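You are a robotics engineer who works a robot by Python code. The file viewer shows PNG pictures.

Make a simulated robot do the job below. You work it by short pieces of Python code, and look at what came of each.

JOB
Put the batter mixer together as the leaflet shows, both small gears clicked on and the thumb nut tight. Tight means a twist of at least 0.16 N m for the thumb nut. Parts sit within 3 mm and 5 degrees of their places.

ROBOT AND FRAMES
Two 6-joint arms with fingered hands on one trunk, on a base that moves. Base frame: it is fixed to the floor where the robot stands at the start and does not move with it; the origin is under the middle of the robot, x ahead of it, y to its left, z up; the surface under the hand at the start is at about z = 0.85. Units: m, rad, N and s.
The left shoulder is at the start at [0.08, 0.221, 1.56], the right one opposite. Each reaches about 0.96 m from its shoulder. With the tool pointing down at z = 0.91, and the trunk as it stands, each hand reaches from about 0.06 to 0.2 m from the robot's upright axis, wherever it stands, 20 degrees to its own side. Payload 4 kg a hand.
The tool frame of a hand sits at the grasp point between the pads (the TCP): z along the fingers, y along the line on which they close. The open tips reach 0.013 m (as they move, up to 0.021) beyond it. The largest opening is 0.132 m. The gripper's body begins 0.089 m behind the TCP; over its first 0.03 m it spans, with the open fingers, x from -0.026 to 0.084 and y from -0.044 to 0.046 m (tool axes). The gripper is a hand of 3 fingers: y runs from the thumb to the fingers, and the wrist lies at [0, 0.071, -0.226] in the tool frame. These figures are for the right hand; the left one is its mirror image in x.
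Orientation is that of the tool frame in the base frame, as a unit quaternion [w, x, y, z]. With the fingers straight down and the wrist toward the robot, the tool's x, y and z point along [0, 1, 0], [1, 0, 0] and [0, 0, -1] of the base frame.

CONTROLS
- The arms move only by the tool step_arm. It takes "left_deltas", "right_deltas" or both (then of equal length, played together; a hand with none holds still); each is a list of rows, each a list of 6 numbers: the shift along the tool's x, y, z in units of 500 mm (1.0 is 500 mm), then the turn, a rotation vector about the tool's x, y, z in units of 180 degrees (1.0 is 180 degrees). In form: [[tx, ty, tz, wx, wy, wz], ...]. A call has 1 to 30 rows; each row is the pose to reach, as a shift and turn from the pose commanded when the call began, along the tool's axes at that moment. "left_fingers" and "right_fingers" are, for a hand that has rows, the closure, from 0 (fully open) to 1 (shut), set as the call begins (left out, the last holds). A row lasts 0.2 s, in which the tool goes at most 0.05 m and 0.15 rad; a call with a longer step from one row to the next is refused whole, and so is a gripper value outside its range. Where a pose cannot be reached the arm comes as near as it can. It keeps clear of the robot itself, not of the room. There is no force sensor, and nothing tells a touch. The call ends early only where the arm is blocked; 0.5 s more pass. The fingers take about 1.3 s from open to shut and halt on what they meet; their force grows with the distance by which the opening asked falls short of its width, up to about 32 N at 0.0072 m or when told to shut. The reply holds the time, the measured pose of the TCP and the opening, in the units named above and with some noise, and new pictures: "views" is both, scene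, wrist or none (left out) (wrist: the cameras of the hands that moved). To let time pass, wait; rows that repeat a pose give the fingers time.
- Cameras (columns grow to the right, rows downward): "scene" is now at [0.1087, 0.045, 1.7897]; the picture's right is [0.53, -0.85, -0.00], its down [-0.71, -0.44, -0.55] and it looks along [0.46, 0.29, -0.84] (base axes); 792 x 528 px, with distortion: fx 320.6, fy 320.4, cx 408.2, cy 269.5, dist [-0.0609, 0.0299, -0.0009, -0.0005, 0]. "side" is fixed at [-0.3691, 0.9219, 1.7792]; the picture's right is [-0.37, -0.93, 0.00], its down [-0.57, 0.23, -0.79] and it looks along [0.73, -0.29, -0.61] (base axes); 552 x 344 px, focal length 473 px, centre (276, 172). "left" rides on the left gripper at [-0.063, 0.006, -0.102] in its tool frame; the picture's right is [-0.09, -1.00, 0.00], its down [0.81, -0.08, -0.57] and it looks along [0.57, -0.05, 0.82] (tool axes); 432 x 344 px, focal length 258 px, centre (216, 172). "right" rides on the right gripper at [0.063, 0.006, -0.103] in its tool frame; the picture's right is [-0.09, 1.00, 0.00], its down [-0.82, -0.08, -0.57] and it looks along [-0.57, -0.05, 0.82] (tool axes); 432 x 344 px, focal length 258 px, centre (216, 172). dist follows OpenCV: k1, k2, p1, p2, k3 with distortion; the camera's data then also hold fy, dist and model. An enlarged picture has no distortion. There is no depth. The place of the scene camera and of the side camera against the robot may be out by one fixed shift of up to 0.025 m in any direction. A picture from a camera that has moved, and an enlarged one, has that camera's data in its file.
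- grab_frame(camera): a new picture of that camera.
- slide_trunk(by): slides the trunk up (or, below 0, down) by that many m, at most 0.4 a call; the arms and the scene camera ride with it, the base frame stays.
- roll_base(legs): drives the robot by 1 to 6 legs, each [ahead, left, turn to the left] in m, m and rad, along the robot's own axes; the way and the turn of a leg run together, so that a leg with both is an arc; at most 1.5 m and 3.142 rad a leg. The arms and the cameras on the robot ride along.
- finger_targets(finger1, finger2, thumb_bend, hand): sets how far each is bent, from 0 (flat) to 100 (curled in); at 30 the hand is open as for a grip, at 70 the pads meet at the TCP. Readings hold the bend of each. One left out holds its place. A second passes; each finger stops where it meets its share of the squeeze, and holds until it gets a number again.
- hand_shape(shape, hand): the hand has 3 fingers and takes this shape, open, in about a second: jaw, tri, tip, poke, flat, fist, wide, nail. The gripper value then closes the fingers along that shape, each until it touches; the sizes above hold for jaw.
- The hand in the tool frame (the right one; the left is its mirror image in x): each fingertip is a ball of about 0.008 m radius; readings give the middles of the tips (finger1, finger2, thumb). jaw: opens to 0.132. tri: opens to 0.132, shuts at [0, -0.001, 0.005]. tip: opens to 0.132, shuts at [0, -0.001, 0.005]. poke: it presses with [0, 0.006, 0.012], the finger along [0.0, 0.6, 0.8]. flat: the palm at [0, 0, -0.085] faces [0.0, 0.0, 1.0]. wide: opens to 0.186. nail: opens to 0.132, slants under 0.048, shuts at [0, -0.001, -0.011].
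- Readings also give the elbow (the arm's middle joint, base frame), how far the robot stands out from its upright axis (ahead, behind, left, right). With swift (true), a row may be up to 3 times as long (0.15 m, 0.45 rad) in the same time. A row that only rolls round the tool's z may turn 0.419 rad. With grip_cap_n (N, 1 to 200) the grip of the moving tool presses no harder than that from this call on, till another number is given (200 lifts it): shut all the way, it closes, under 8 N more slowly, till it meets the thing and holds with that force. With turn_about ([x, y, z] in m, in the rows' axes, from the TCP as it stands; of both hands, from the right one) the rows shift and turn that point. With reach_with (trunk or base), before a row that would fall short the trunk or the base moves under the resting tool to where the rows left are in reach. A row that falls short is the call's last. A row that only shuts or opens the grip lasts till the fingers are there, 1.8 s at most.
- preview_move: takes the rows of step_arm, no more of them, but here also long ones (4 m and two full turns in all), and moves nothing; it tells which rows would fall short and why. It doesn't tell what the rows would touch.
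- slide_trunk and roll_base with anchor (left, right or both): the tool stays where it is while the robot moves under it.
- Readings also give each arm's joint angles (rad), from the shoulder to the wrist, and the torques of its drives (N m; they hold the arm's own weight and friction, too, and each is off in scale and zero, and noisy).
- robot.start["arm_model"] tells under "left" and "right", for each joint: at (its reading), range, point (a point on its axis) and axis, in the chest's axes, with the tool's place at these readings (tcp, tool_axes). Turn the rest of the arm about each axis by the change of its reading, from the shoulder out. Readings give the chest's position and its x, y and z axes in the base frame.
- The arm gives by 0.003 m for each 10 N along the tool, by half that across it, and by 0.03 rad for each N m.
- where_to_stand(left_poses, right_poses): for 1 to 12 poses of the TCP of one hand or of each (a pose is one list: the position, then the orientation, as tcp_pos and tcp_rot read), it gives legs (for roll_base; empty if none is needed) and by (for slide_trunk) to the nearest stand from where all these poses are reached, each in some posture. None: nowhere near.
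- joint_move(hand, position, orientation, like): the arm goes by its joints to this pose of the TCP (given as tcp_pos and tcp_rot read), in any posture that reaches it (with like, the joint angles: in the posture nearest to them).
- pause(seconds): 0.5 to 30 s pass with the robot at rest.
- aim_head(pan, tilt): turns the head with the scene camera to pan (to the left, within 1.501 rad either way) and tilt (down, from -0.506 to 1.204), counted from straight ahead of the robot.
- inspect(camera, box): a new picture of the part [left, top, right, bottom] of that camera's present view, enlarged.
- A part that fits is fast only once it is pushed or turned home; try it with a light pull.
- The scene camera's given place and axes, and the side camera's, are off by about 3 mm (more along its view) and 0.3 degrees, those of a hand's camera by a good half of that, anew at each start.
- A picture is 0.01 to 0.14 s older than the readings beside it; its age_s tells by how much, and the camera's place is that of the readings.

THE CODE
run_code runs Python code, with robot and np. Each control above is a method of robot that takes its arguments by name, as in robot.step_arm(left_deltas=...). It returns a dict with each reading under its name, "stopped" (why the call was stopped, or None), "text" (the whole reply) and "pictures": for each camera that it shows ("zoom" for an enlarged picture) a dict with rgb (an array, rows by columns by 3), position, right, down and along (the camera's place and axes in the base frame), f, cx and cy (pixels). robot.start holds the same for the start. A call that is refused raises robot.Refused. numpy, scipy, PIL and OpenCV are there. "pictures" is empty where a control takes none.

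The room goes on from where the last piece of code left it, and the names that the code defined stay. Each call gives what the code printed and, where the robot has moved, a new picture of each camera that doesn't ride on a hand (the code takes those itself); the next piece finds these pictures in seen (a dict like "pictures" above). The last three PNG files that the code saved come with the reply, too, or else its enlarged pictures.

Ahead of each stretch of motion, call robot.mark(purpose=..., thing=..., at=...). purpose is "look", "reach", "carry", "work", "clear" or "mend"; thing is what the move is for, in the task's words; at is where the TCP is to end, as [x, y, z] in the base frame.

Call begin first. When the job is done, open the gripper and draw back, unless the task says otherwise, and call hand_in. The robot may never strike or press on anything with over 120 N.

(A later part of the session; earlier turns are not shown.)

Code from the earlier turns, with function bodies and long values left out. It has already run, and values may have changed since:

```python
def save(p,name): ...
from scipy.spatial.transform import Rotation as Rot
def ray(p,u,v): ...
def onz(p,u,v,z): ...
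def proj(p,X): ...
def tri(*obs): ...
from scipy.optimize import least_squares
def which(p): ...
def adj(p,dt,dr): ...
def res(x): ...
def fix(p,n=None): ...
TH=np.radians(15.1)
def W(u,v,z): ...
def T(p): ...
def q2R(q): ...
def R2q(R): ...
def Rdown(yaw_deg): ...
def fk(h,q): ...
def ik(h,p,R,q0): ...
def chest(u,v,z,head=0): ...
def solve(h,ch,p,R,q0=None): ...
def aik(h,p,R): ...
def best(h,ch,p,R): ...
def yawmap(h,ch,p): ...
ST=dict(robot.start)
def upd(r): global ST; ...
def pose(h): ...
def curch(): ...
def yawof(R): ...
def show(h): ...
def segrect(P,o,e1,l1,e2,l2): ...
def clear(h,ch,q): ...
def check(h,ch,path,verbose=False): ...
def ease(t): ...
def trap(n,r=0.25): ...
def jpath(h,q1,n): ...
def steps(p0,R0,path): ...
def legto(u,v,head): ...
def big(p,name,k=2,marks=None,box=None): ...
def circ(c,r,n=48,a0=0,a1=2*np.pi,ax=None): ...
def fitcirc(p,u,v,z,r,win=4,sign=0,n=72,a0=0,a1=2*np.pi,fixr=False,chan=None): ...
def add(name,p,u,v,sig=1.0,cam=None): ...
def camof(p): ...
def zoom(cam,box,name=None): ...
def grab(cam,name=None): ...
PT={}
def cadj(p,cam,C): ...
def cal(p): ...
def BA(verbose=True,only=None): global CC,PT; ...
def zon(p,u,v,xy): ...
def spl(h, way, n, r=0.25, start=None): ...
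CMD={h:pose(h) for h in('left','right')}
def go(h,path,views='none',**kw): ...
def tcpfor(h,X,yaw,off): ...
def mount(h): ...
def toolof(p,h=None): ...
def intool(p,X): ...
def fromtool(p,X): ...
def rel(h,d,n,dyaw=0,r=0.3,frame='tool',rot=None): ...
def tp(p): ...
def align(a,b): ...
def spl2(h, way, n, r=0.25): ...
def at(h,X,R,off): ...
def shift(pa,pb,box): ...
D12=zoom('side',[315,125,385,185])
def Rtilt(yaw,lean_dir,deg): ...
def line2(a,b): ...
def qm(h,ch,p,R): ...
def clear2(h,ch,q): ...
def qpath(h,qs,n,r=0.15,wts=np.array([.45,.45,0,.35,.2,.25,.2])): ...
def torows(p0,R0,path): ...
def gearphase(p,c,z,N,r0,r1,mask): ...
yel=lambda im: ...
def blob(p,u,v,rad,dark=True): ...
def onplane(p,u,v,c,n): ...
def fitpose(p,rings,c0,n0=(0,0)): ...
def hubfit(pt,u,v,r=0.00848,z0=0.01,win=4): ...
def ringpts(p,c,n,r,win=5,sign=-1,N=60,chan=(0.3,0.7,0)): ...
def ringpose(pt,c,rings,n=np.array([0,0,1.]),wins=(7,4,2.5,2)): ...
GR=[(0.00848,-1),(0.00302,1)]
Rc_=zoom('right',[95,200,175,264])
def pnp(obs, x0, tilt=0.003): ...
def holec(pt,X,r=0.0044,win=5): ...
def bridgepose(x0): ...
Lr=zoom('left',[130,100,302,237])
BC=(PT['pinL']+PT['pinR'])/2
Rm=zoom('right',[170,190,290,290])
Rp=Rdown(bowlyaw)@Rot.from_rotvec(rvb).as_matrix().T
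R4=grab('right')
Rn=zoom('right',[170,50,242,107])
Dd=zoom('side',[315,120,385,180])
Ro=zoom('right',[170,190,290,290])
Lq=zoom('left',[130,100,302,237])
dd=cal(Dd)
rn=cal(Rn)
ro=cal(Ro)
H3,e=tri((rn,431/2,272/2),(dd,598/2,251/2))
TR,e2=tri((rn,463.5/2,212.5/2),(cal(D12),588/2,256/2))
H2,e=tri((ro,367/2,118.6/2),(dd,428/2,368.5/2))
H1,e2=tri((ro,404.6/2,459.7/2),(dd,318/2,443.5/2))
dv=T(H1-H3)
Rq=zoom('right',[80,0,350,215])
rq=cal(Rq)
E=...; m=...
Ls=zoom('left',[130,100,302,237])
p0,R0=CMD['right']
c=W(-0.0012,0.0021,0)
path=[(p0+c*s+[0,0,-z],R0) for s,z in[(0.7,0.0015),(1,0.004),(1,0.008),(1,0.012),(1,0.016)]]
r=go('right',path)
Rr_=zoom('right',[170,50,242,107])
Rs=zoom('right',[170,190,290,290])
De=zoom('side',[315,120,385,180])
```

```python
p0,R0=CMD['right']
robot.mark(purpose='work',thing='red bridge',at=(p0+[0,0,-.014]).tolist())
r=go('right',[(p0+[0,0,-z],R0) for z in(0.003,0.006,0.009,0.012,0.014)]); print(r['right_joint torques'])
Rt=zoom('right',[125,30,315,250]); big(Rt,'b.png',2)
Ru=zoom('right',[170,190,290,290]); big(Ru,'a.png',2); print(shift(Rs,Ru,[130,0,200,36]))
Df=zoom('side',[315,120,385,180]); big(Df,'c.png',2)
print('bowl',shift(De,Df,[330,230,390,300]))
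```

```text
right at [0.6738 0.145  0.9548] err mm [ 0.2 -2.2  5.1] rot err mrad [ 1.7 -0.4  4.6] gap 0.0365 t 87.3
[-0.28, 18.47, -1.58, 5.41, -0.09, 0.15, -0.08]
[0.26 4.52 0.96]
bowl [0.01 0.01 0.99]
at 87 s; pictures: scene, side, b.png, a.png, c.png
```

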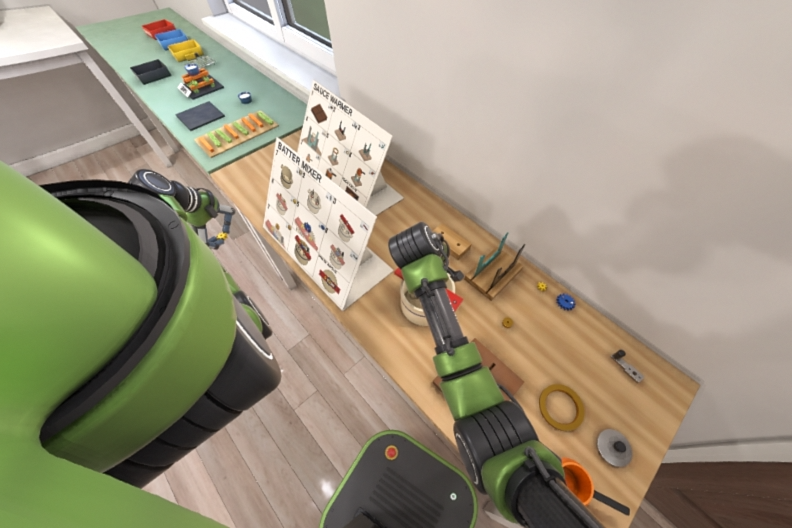

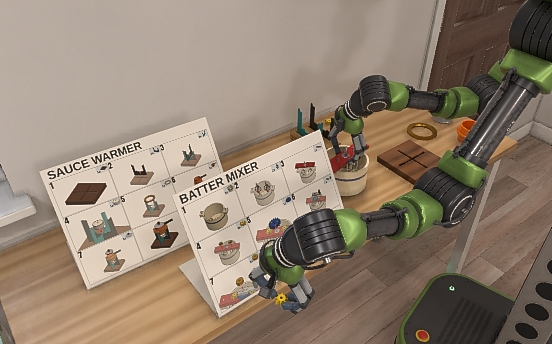

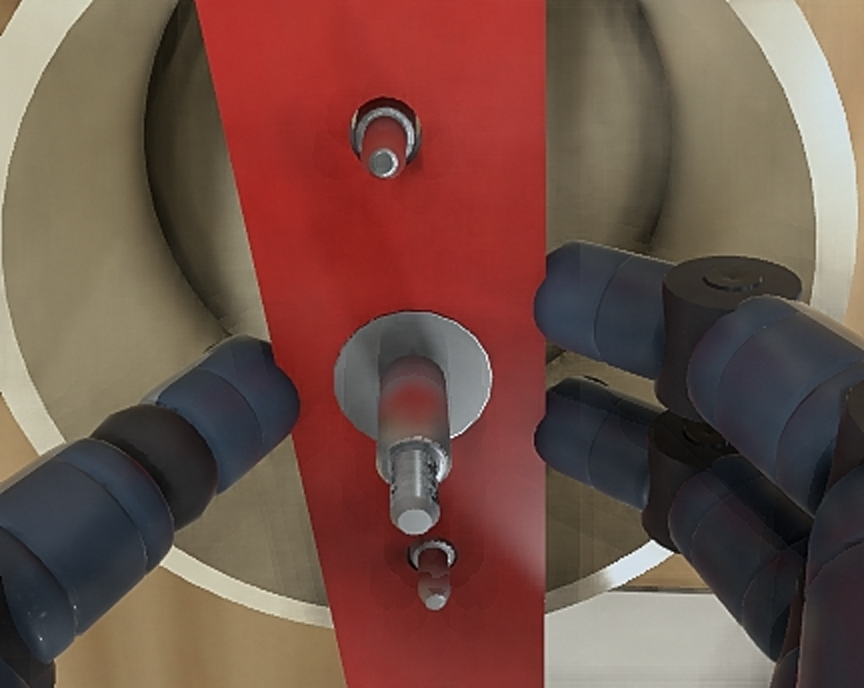

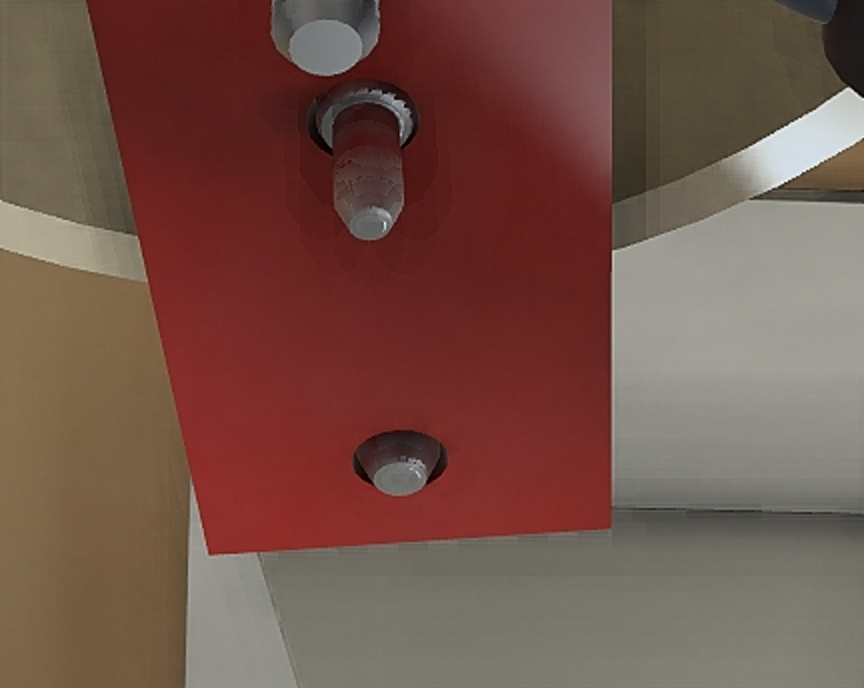

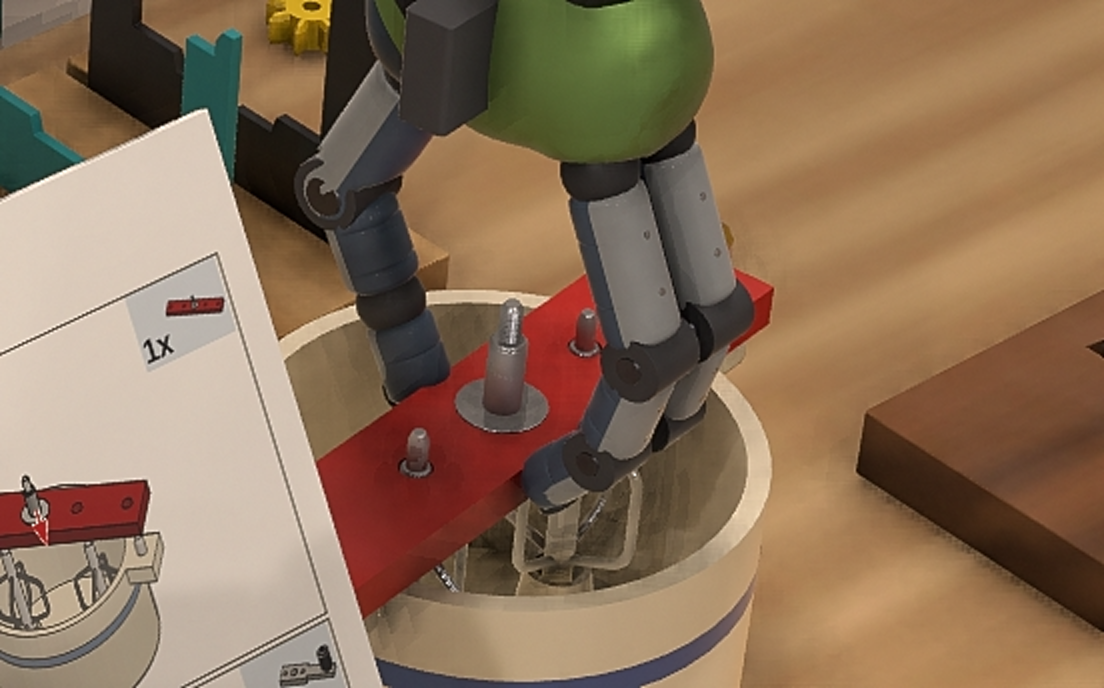

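```python
Lt=zoom('left',[130,100,302,237]); gc,gn,_=ringpose(tp(Lt),[0.001,0,-0.0116],GR); ph,q_=gearphase(tp(Lt),gc,gc[2]+0.002,8,0.0115,0.0135,yel); print(gc,gn,np.degrees(ph)%45,q_)
rc=cal(Rc_); ph,q_=gearphase(rc,PT['gearA'],PT['gearA'][2],8,0.0092,0.011,lambda im:(im[...,2]<0.4*im[...,1])&(im[...,0]>135)); print('gearA tooth',np.degrees(ph-TH)%45,q_)
for u,v in[(544,550),(582,556),(602,577),(591,603),(562,613),(523,606),(503,580),(513,559)]: print(round(np.degrees(np.arctan2(*(T(onz(rc,u/2,v/2,PT['gearA'][2]))-T(onz(rc,552/2,581.5/2,PT['gearA'][2])))[[1,0]]))%45,1),end=' ')
ch=curch(); print()
Rp=Rdown(144.4); hovL=at('left',[*PT['tL'][:2],0.9615+0.010+0.008],Rp,gc)
pathL=spl2('left',[(W(.43,.42,.995),Rdown(200)),(W(.52,.23,1.0),Rtilt(180,200,5)),(hovL+W(-.04,0.002,0.022),Rdown(155)),(hovL,Rp)],22,0.2)
p0,R0=CMD['right']
pathR=[(p0+[0,0,z],R0) for z in(0.002,0.005,0.016,0.034)]
CMD0=CMD['right']; CMD['right']=pathR[-1]
pathR+=spl2('right',[(p0+W(.015,-.03,.065),Rdown(185)),(W(.80,-.10,1.0),Rdown(150))],12,0.25); CMD['right']=CMD0
pathR+=[pathR[-1]]*(len(pathL)-len(pathR))
print(steps(*CMD['left'],pathL),check('left',ch,pathL,True)); print(steps(p0,R0,pathR),check('right',ch,pathR))
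print(min(np.linalg.norm(a[0]-b[0]) for a,b in zip(pathL,pathR)))
```

```text
[ 0.0008  0.0003 -0.012 ] [0.0017 0.0046 1.    ] 20.887495120301335 0.707152319002648
gearA tooth 30.12756684842853 0.5002101130170006
27.7 30.4 35.4 27.3 30.0 30.3 24.7 25.8 
[0.3667 0.615  0.9745] 204 [ 1.26  0.48  0.    1.44  0.6  -1.56  2.16] 0.45
[0.3708 0.5997 0.9766] 204 [ 1.25  0.44  0.    1.51  0.6  -1.58  2.18] 0.43
[0.3773 0.5763 0.9797] 203 [ 1.23  0.39  0.    1.6   0.6  -1.61  2.21] 0.4
[0.3865 0.5452 0.9838] 203 [ 1.21  0.32  0.    1.72  0.6  -1.64  2.24] 0.37
[0.3976 0.5102 0.9878] 202 [ 1.17  0.24  0.    1.85  0.59 -1.67  2.28] 0.34
[0.4091 0.476  0.9913] 201 [ 1.14  0.17  0.    1.95  0.58 -1.69  2.32] 0.32
[0.4213 0.4426 0.9938] 200 [ 1.09  0.1   0.    2.05  0.57 -1.7   2.36] 0.31
[0.4339 0.4098 0.9954] 199 [ 1.04  0.04  0.    2.14  0.56 -1.7   2.39] 0.31
[0.446  0.3747 0.9967] 196 [ 0.99 -0.04  0.    2.22  0.57 -1.7   2.39] 0.31
[0.4581 0.3384 0.9978] 193 [ 0.92 -0.11  0.    2.3   0.57 -1.68  2.4 ] 0.27
[0.4708 0.3032 0.9987] 189 [ 0.85 -0.18  0.    2.36  0.57 -1.66  2.41] 0.2
[0.4852 0.2716 0.9994] 186 [ 0.76 -0.24  0.    2.41  0.56 -1.62  2.42] 0.16
[0.5019 0.2461 0.9999] 183 [ 0.66 -0.27  0.    2.43  0.54 -1.59  2.44] 0.13
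[0.5218 0.2289 1.    ] 179 [ 0.57 -0.27  0.    2.43  0.53 -1.56  2.46] 0.14
[0.545  0.216  0.9993] 174 [ 0.48 -0.22  0.    2.39  0.52 -1.59  2.46] 0.17
[0.57   0.2036 0.9975] 168 [ 0.4  -0.16  0.    2.34  0.52 -1.62  2.46] 0.23
[0.5957 0.1926 0.9948] 163 [ 0.33 -0.1   0.    2.27  0.53 -1.65  2.44] 0.29
[0.6204 0.1838 0.9911] 157 [ 0.28 -0.03  0.    2.2   0.54 -1.68  2.41] 0.33
[0.6407 0.1791 0.9856] 152 [ 0.24  0.02  0.    2.13  0.57 -1.69  2.36] 0.32
[0.6554 0.1786 0.977 ] 148 [ 0.23  0.05  0.    2.06  0.59 -1.69  2.3 ] 0.32
[0.6648 0.179  0.9705] 146 [ 0.22  0.07  0.    2.02  0.6  -1.68  2.26] 0.32
[0.6691 0.1793 0.9675] 144 [ 0.22  0.08  0.    1.99  0.61 -1.68  2.24] 0.32
(np.float64(0.038308422056074584), 0.0999341348234876) (np.float64(0.132), {'leaf': 0.016, 'leaf2': 0.262, 'wall': 0.274})
(np.float64(0.03224077696774337), 0.07551302464729182) (np.float64(0.242), {'leaf': 0.094, 'leaf2': 0.318, 'wall': 0.141})
0.3101694449701956
at 87 s; pictures: 248_zoom.png
```

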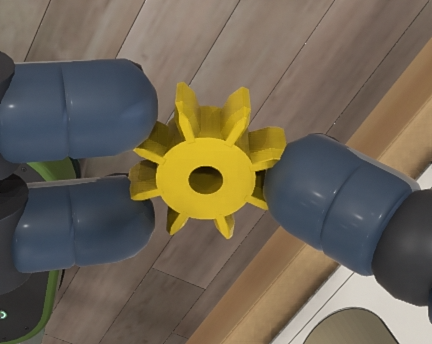

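```python
Rp=Rdown(142.8); hovL=at('left',[*PT['tL'][:2],0.9615+0.010+0.008],Rp,gc)
pathL=spl2('left',[(W(.42,.42,.995),Rdown(200)),(W(.53,.20,1.0),Rtilt(176,200,5)),(hovL+W(-.045,-0.008,0.032),Rdown(152)),(hovL+W(-0.004,0,0.02),Rp),(hovL,Rp)],22,0.2)
c=check('left',ch,pathL); print(steps(*CMD['left'],pathL),c); assert c[0]>0.05 and c[1]['leaf']>0.022
def go2(pl,pr,**kw):
    r=upd(robot.step_arm(left_deltas=torows(*CMD['left'],pl),right_deltas=torows(*CMD['right'],pr),**kw)); CMD['left']=pl[-1]; CMD['right']=pr[-1]
    for h,pa in(('left',pl),('right',pr)):
        p,R=pose(h); print(h,'at',T(p),'err mm',np.round(T(p-pa[-1][0])*1000,1),'gap',r[h+'_finger_gap'],'t',r['time_s'])
    return r
robot.mark(purpose='carry',thing='far small gear',at=[*PT['tL'][:2].tolist(),0.95])
r=go2(pathL,pathR,right_fingers=0.58)
Lu=zoom('left',[130,80,302,217]); big(Lu,'a.png',2,[proj(cal(Lu),PT['tL'])])
Dg=zoom('side',[315,120,385,180]); big(Dg,'b.png',2)
S23=zoom('scene',[385,248,475,318]); big(S23,'c.png',1)
```

```text
(np.float64(0.041598417496007165), 0.11347408761955036) (np.float64(0.093), {'leaf': 0.028, 'leaf2': 0.262, 'wall': 0.275})
left at [0.6722 0.1801 0.972 ] err mm [3.1 0.8 4.5] gap 0.0195 t 92.3
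right at [ 0.8009 -0.104   1.002 ] err mm [ 0.9 -4.   2. ] gap 0.0558 t 92.3
at 92 s; pictures: scene, side, a.png, b.png, c.png
```

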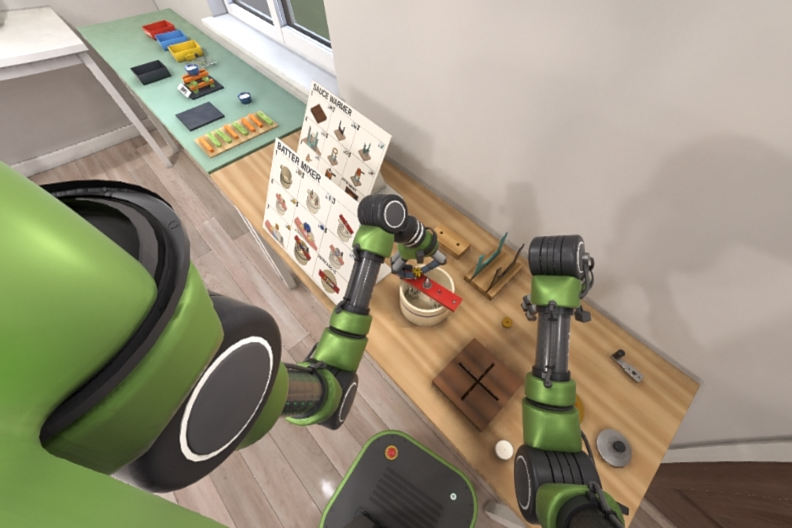

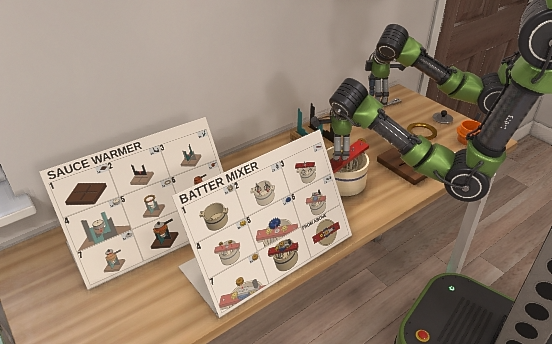

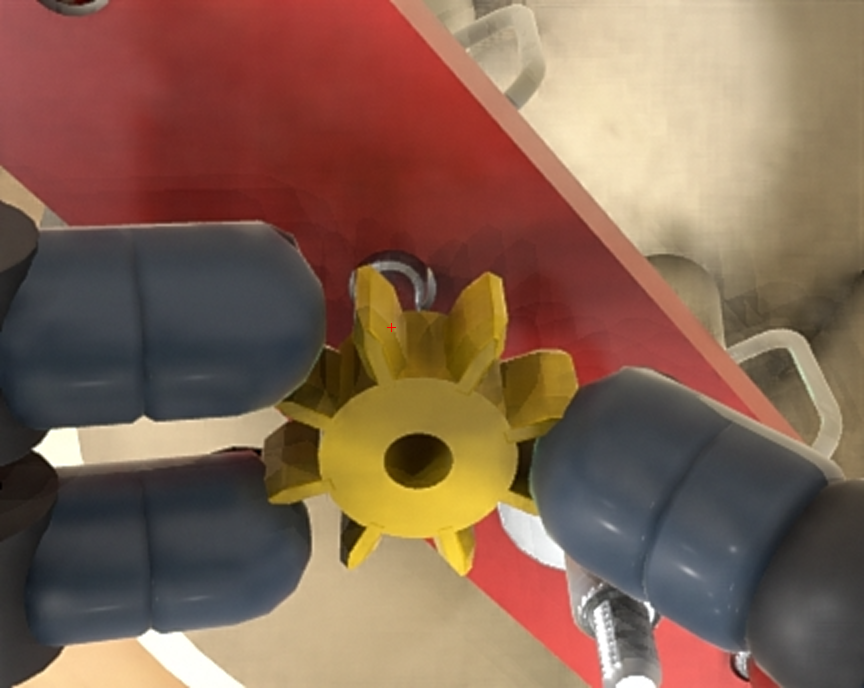

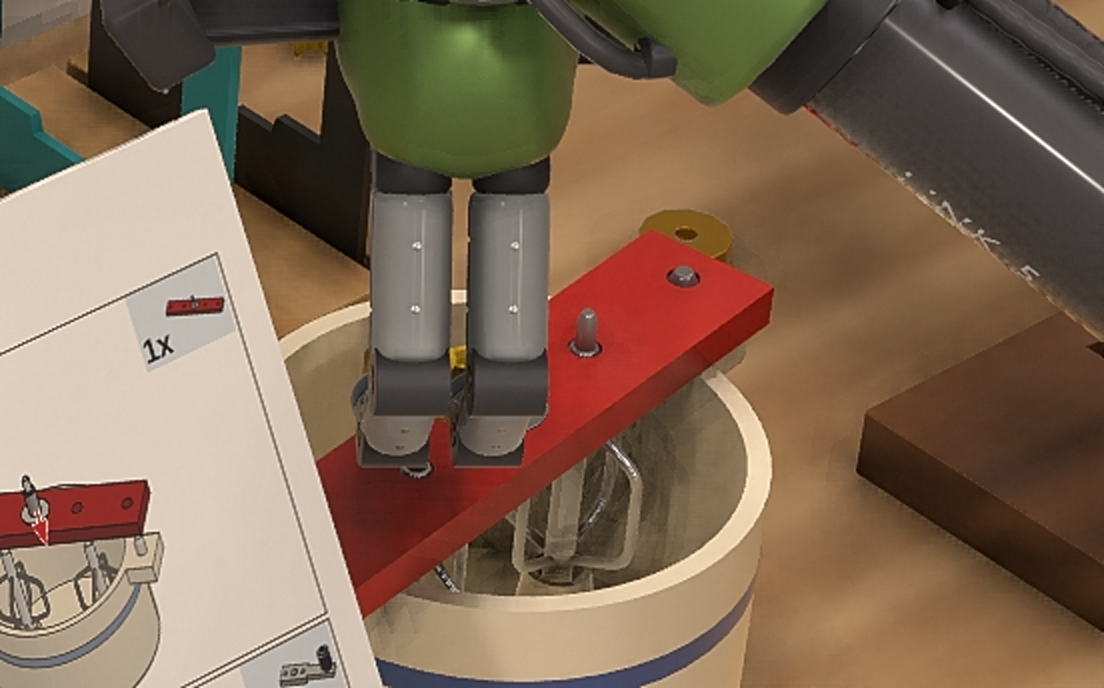

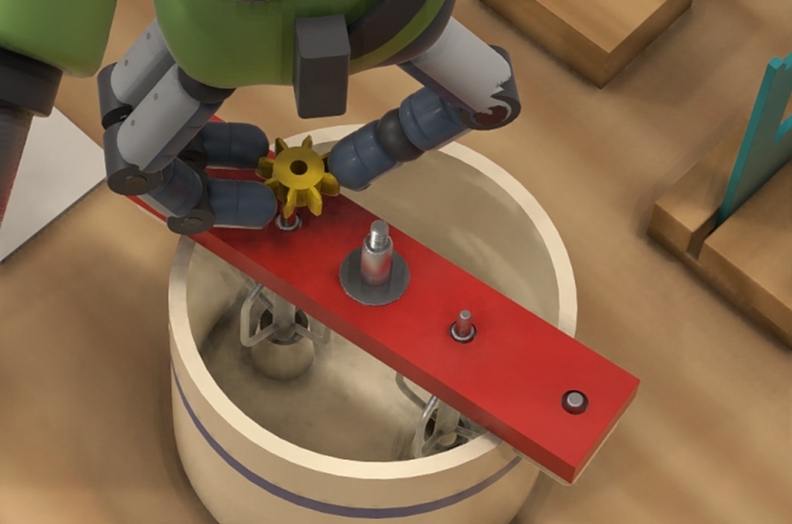

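```python
lu=cal(Lu); s23=cal(S23)
gc,gn,_=ringpose(tp(Lu),[0.001,0,-0.0116],GR); print(gc,gn)
ug=proj(tp(Lu),gc); print(ug*2)
G,e=tri((lu,*ug),(s23,299,167.5)); Hh,e2=tri((lu,393.5/2,289/2),(s23,288.5,221)); print(T(G),e,T(Hh),e2,'diff',T(Hh-G))
Lv=zoom('left',[172,110,244,167]); big(Lv,'a.png',2)
S24=zoom('scene',[400,258,454,294]); big(S24,'b.png',1)
print(T(toolof(Lu)[0]),yawof(toolof(Lu)[1]),T(toolof(Lu)[1][:,2]))
```

```text
[ 0.0008 -0.0002 -0.0119] [-0.0218  0.0239  0.9995]
[418.277 461.43 ]
[0.6704 0.177  0.9836] [0.0001, 0.0001] [0.6679 0.1782 0.9514] [0.0, 0.0] diff [-0.0025  0.0012 -0.0322]
[0.6707 0.1777 0.9715] 142.9722930112042 [ 0.0078 -0.0029 -1.    ]
at 92 s; pictures: a.png, b.png
```

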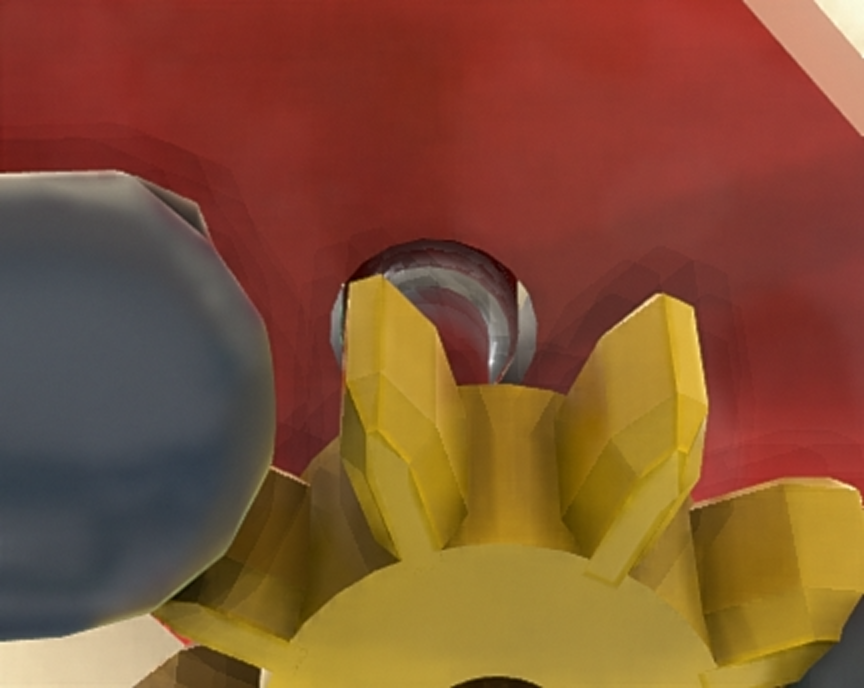

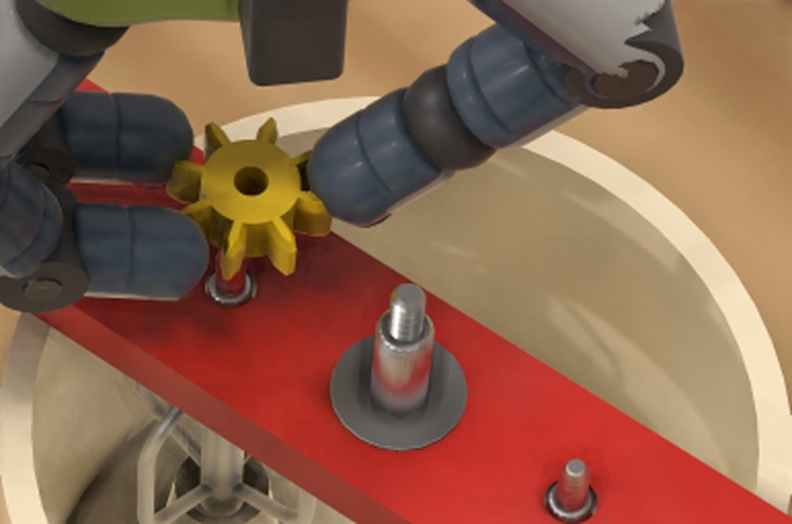

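```python
Rt_=toolof(Lu)[1]; nw=Rt_@gn; tilt=align(nw,[0,0,-1]); print(T(nw))
def about(h,off,dp,rv,prof):
    p0,R0=CMD[h]; fw=p0+R0@off; out=[]
    for s,z in prof:
        Rn=Rot.from_rotvec(np.asarray(rv)*s).as_matrix()@R0; out.append((fw+np.asarray(dp)*s+[0,0,-z]-Rn@off,Rn))
    return out
r=go('left',about('left',gc,(Hh-G)*[1,1,0],Rot.from_matrix(tilt).as_rotvec()*0.8,[(0.5,0.002),(0.9,0.005),(1,0.008)]))
Lw=zoom('left',[160,110,280,206]); big(Lw,'a.png',2)
S25=zoom('scene',[400,258,454,294]); big(S25,'b.png',1)
```

```text
[ 0.0019  0.0289 -0.9996]
left at [0.668  0.1799 0.963 ] err mm [ 1.5 -0.3  3.5] rot err mrad [-2.2 -1.7  1.5] gap 0.0194 t 94.1
at 94 s; pictures: scene, side, a.png, b.png
```

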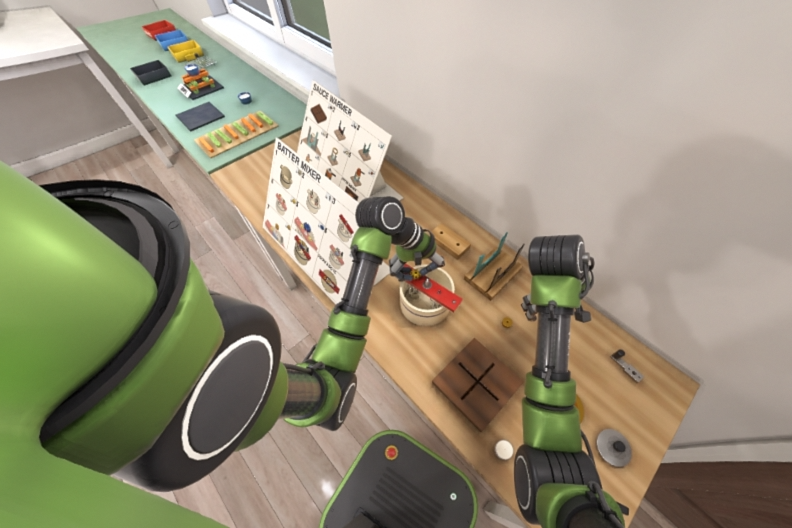

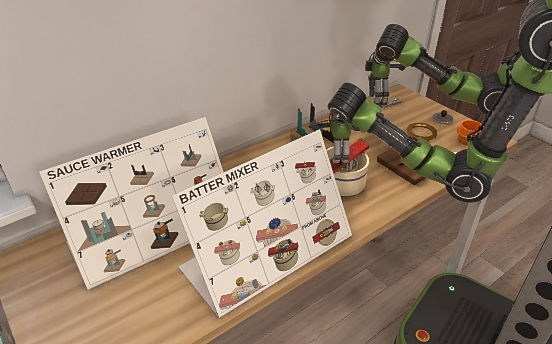

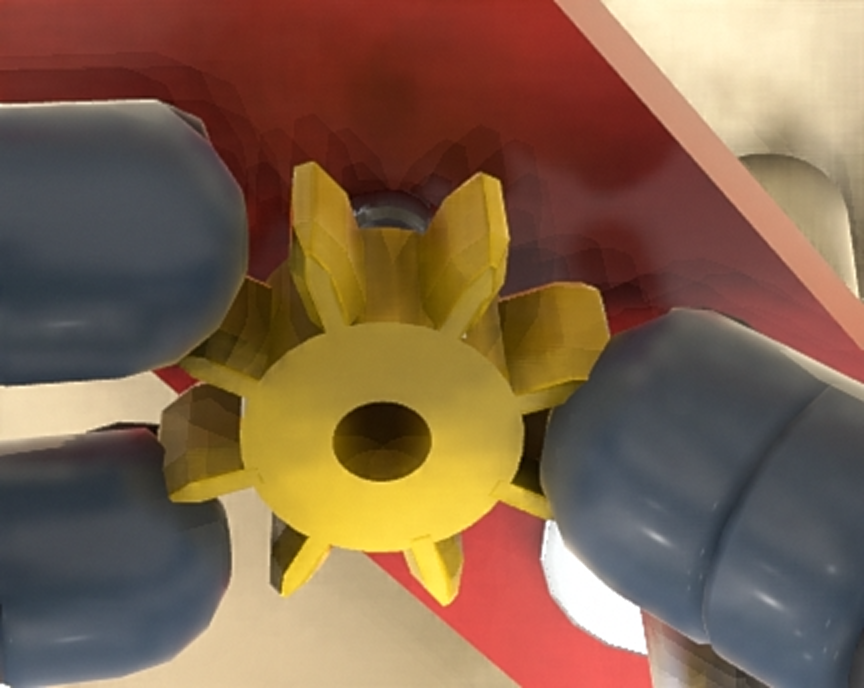

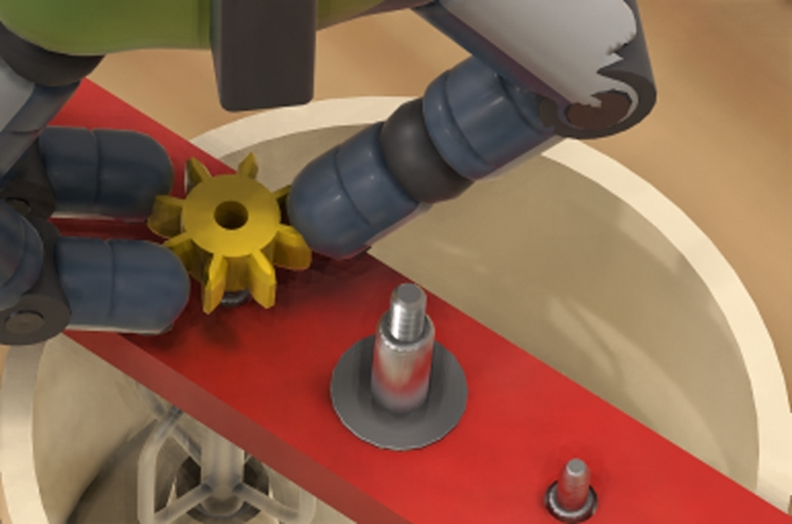

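```python
lw=cal(Lw); s25=cal(S25)
G,e=tri((lw,382/2,441/2),(s25,230.5,214.5)); Hh,e2=tri((lw,390/2,246/2),(s25,231,287.5)); print(T(G),e,T(Hh),e2,'diff',T(Hh-G))
big(Lw,'a.png',2,[proj(lw,circ(Hh,0.0044)),proj(lw,circ(G,0.00848))])
gc,gn,_=ringpose(tp(Lw),gc,GR); print(gc,gn,T(toolof(Lw)[1]@gn))
```

```text
[0.6671 0.1788 0.9747] [0.0003, 0.0003] [0.6673 0.1782 0.9514] [0.0002, 0.0002] diff [ 0.0003 -0.0007 -0.0233]
[ 0.0009 -0.0002 -0.0117] [-0.015   0.0359  0.9992] [-0.0205  0.0077 -0.9998]
at 94 s; pictures: a.png
```

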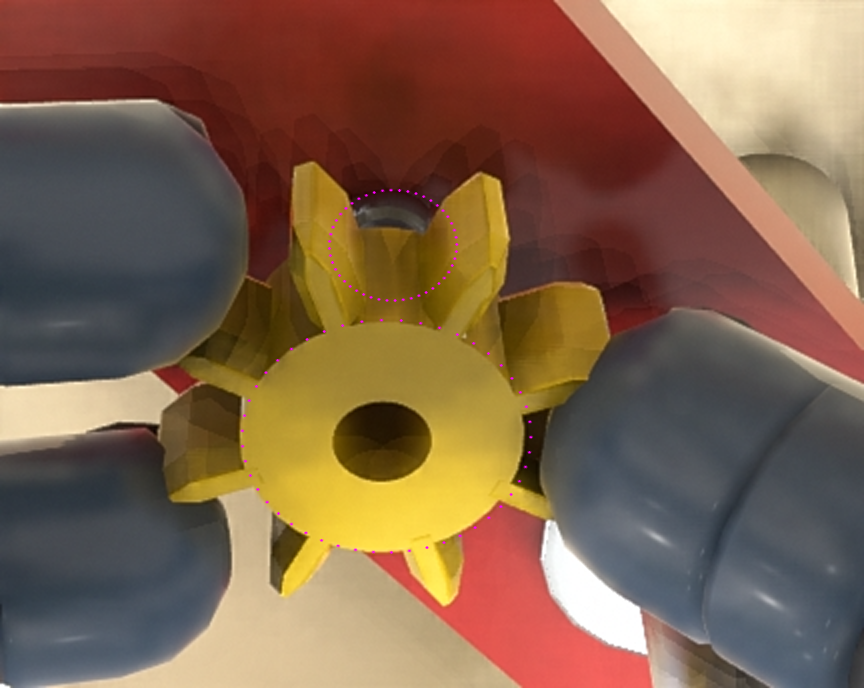

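```python
robot.mark(purpose='work',thing='far small gear',at=(CMD['left'][0]+[0,0,-.014]).tolist())
r=go('left',about('left',gc,W(0.0004,-0.0005,0),[0,0,0],[(0.8,0.0015),(1,0.0035),(1,0.006),(1,0.009),(1,0.012),(1,0.014)])); print(r['left_fingertips'],r['left_joint torques'])
Lx=zoom('left',[160,110,280,206]); big(Lx,'a.png',2)
S26=zoom('scene',[400,258,454,294]); big(S26,'b.png',1)
print(ringpose(tp(Lx),gc,GR[:1]))
```

```text
left at [0.6679 0.1795 0.9485] err mm [ 1.  -0.2  3. ] rot err mrad [-3.4 -4.2  1.5] gap 0.0193 t 95.6
[[-0.0128, 0.0156, -0.0108], [0.0121, 0.0159, -0.0103], [0.0003, -0.0185, -0.0135]] [-0.97, 6.72, -0.22, 5.26, 0.19, -0.19, -0.02]
(array([ 0.0007,  0.0001, -0.0129]), array([-0.0286,  0.0257,  0.9993]), np.float64(1.8))
at 96 s; pictures: scene, side, a.png, b.png
```

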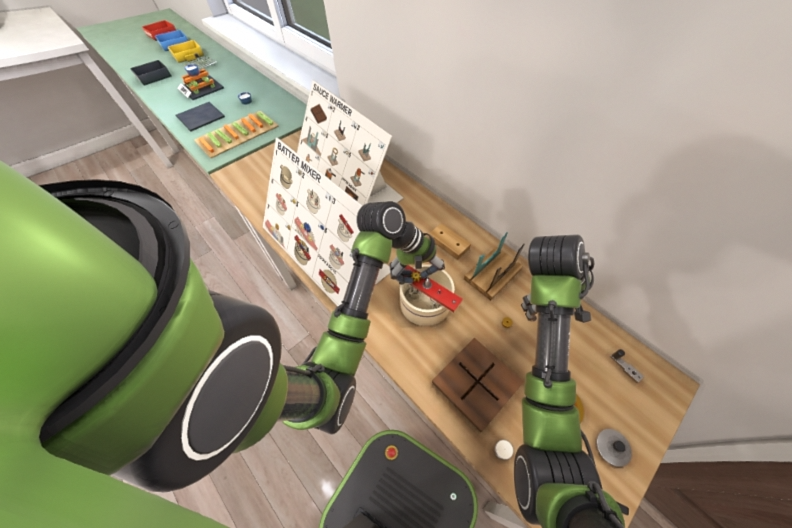

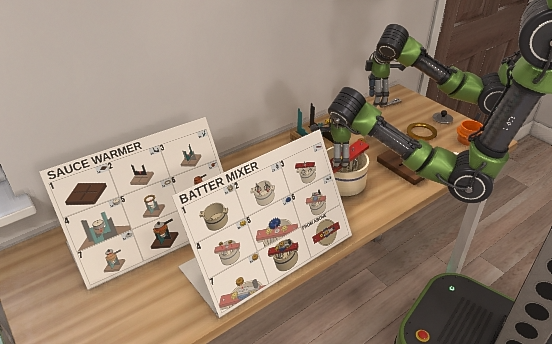

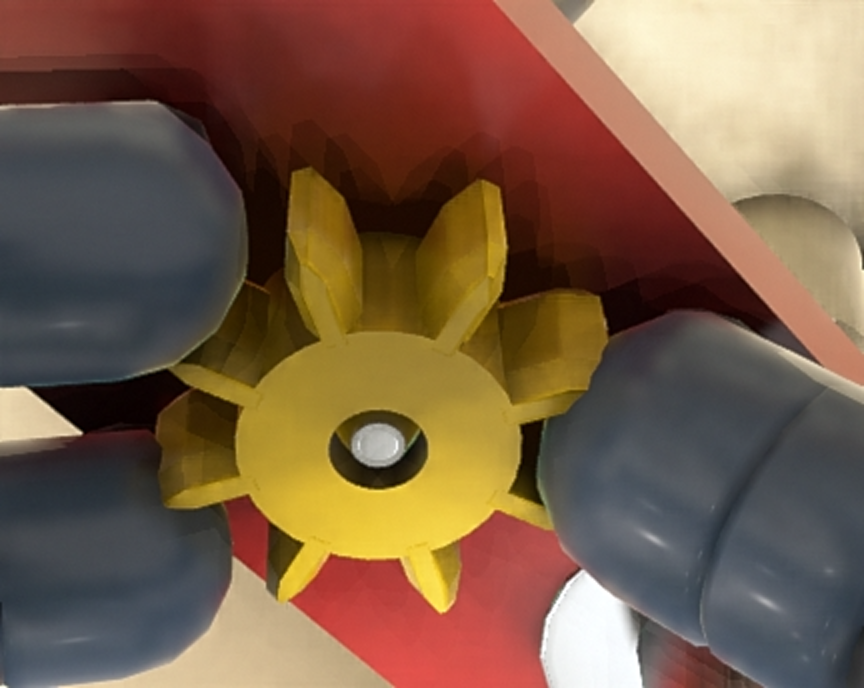

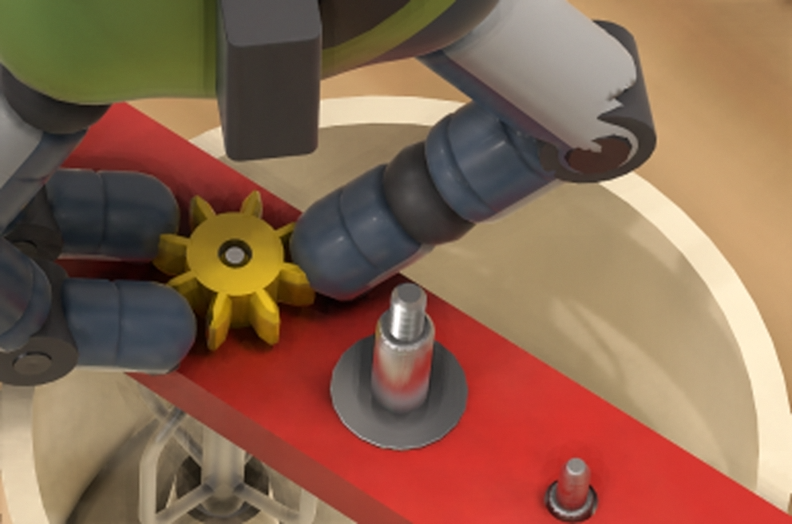

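```python
p0,R0=CMD['left']; gc=np.array([0.0007,0.0001,-0.0129])
Rl=Rdown(yawof(R0)); pc=p0+R0@gc; top=pc+Rl@np.array([0,0,0.0015])   # TCP place at which the nails meet the gear's top
print(T(pc),T(top))
pth=[(p0+[0,0,0.0003],R0),(p0+[0,0,0.005],R0),(top+[0,0,0.001],Rl),(top+[0,0,0.004],Rl)]
r=go('left',pth,fingers=0.78); print(r['left_fingertips'])
Ly=zoom('left',[160,110,280,206]); big(Ly,'a.png',2)
S27=zoom('scene',[400,258,454,294]); big(S27,'b.png',1)
r=go('left',[CMD['left']],fingers=1.0); print(r['left_fingertips'],r['left_joint torques'])
Lz=zoom('left',[160,110,280,206]); big(Lz,'c.png',2)
```

```text
[0.6665 0.1795 0.9584] [0.6665 0.1795 0.9569]
left at [0.6664 0.1797 0.9628] err mm [-0.   0.2  1.9] rot err mrad [-1.2 -2.5  1.3] gap 0.0297 t 97.5
[[-0.0116, 0.022, -0.011], [0.0116, 0.0223, -0.0117], [-0.0003, -0.0233, -0.0118]]
left at [0.6665 0.1797 0.9628] err mm [0.1 0.2 1.9] rot err mrad [-1.2 -2.5  1.3] gap 0.0002 t 99.3
[[-0.0126, 0.006, -0.0114], [0.0115, 0.0042, -0.0113], [-0.0002, -0.0036, -0.0131]] [-0.02, 8.6, -0.68, 6.65, 0.31, 0.15, 0.01]
at 99 s; pictures: scene, side, a.png, b.png, c.png
```

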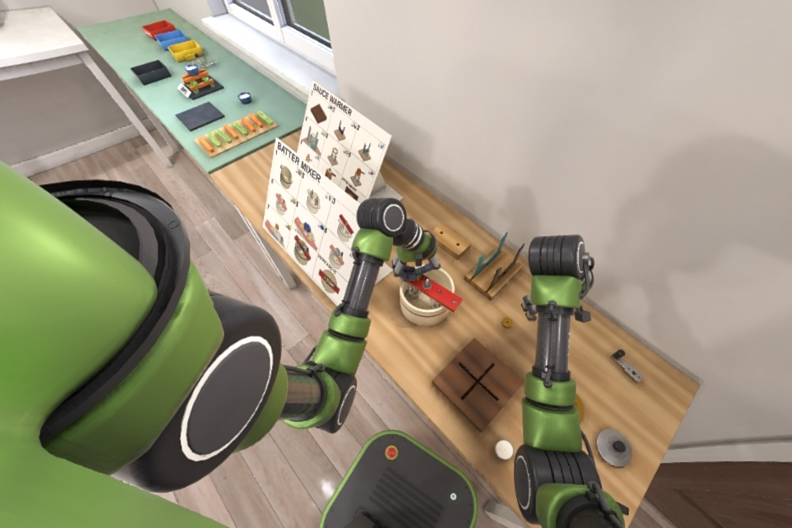

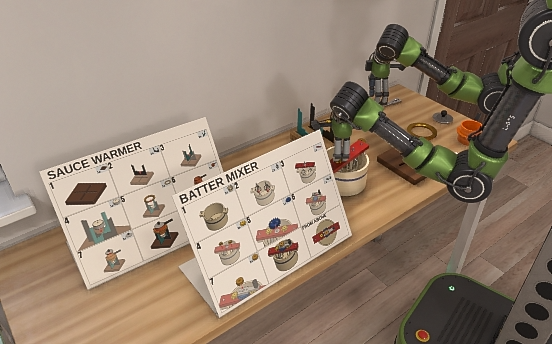

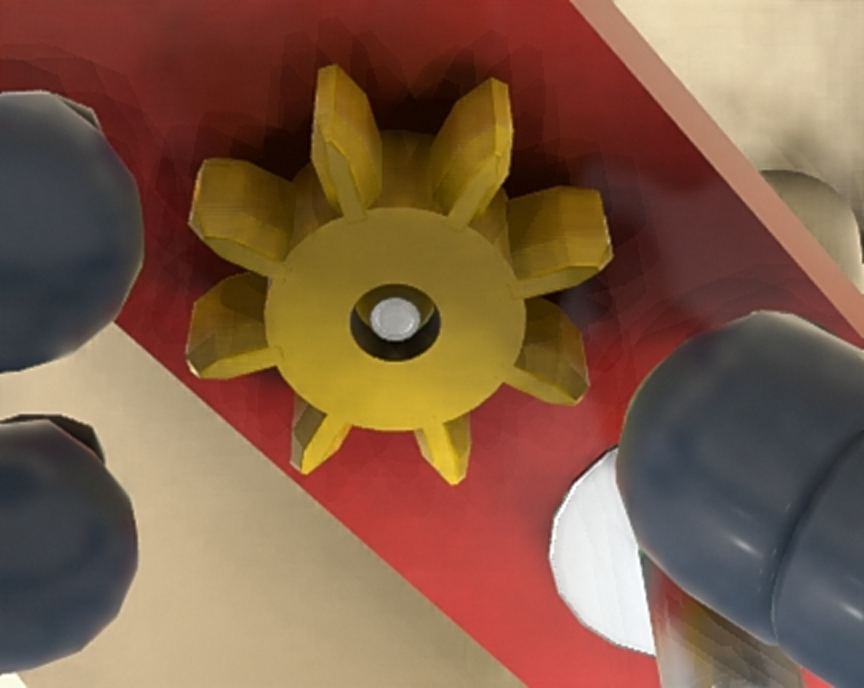

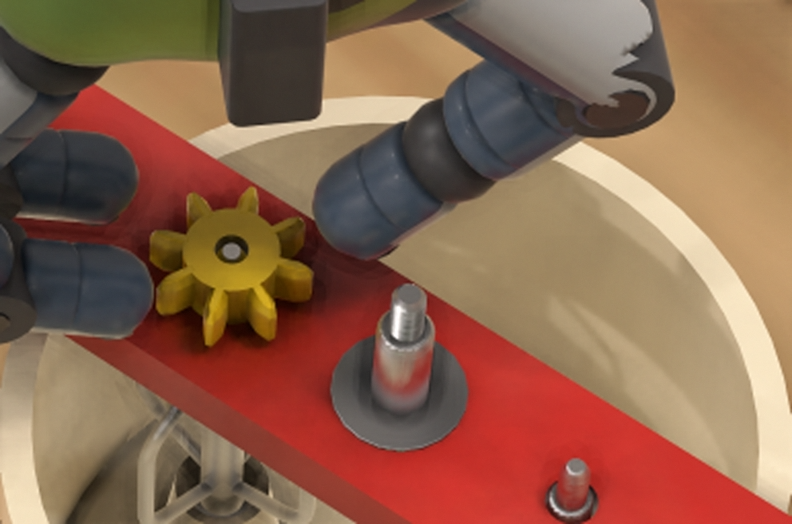

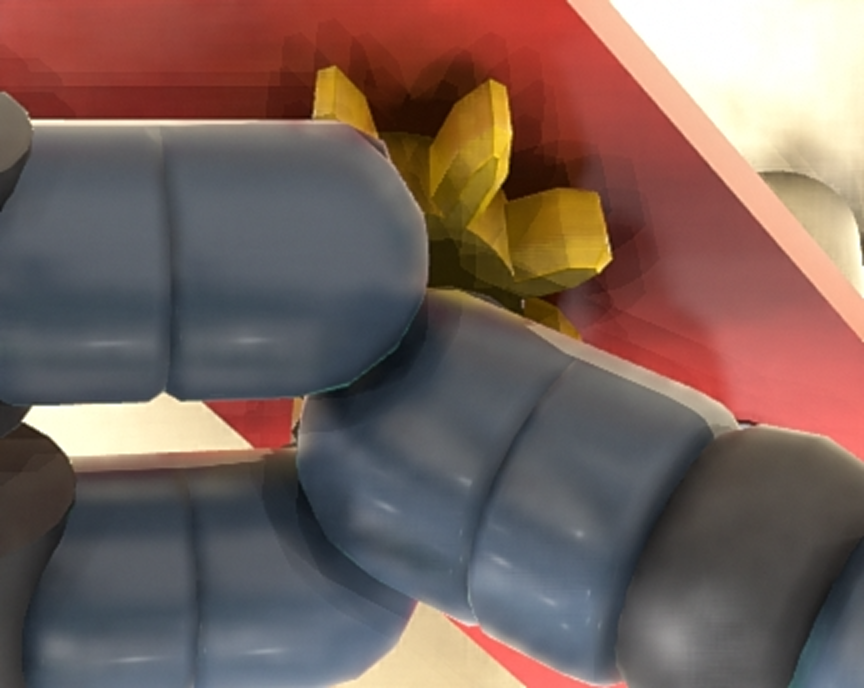

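```python
g1,n1,_=ringpose(tp(Ly),[0.0005,0.001,0.001],GR[:1],wins=(9,5,3,2)); print(g1,n1)
p0,R0=CMD['left']; dxy=R0@np.array([g1[0],g1[1]-0.001,0])
path=[(p0+dxy*s+[0,0,-z],R0) for s,z in[(0.8,0.001),(1,0.003),(1,0.005),(1,0.007),(1,0.009),(1,0.0105),(1,0.0105)]]
r=go('left',path); print(r['left_fingertips'],r['left_joint torques'])
M1=zoom('left',[160,110,280,206]); big(M1,'a.png',2)
S28=zoom('scene',[400,258,454,294]); big(S28,'b.png',1)
Dh=zoom('side',[315,120,385,180]); big(Dh,'c.png',2)
```

```text
[-0.0001 -0.0008  0.0003] [-0.0028  0.0052  1.    ]
left at [0.6705 0.1785 0.9596] err mm [2.5 0.  9.2] rot err mrad [ 0.  -6.3  1.3] gap 0.0002 t 102.9
[[-0.0126, 0.006, -0.0114], [0.0123, 0.0038, -0.0115], [0.0, -0.003, -0.0144]] [-0.44, 5.42, -0.67, 2.42, -0.6, -0.32, -0.09]
at 103 s; pictures: scene, side, a.png, b.png, c.png
```

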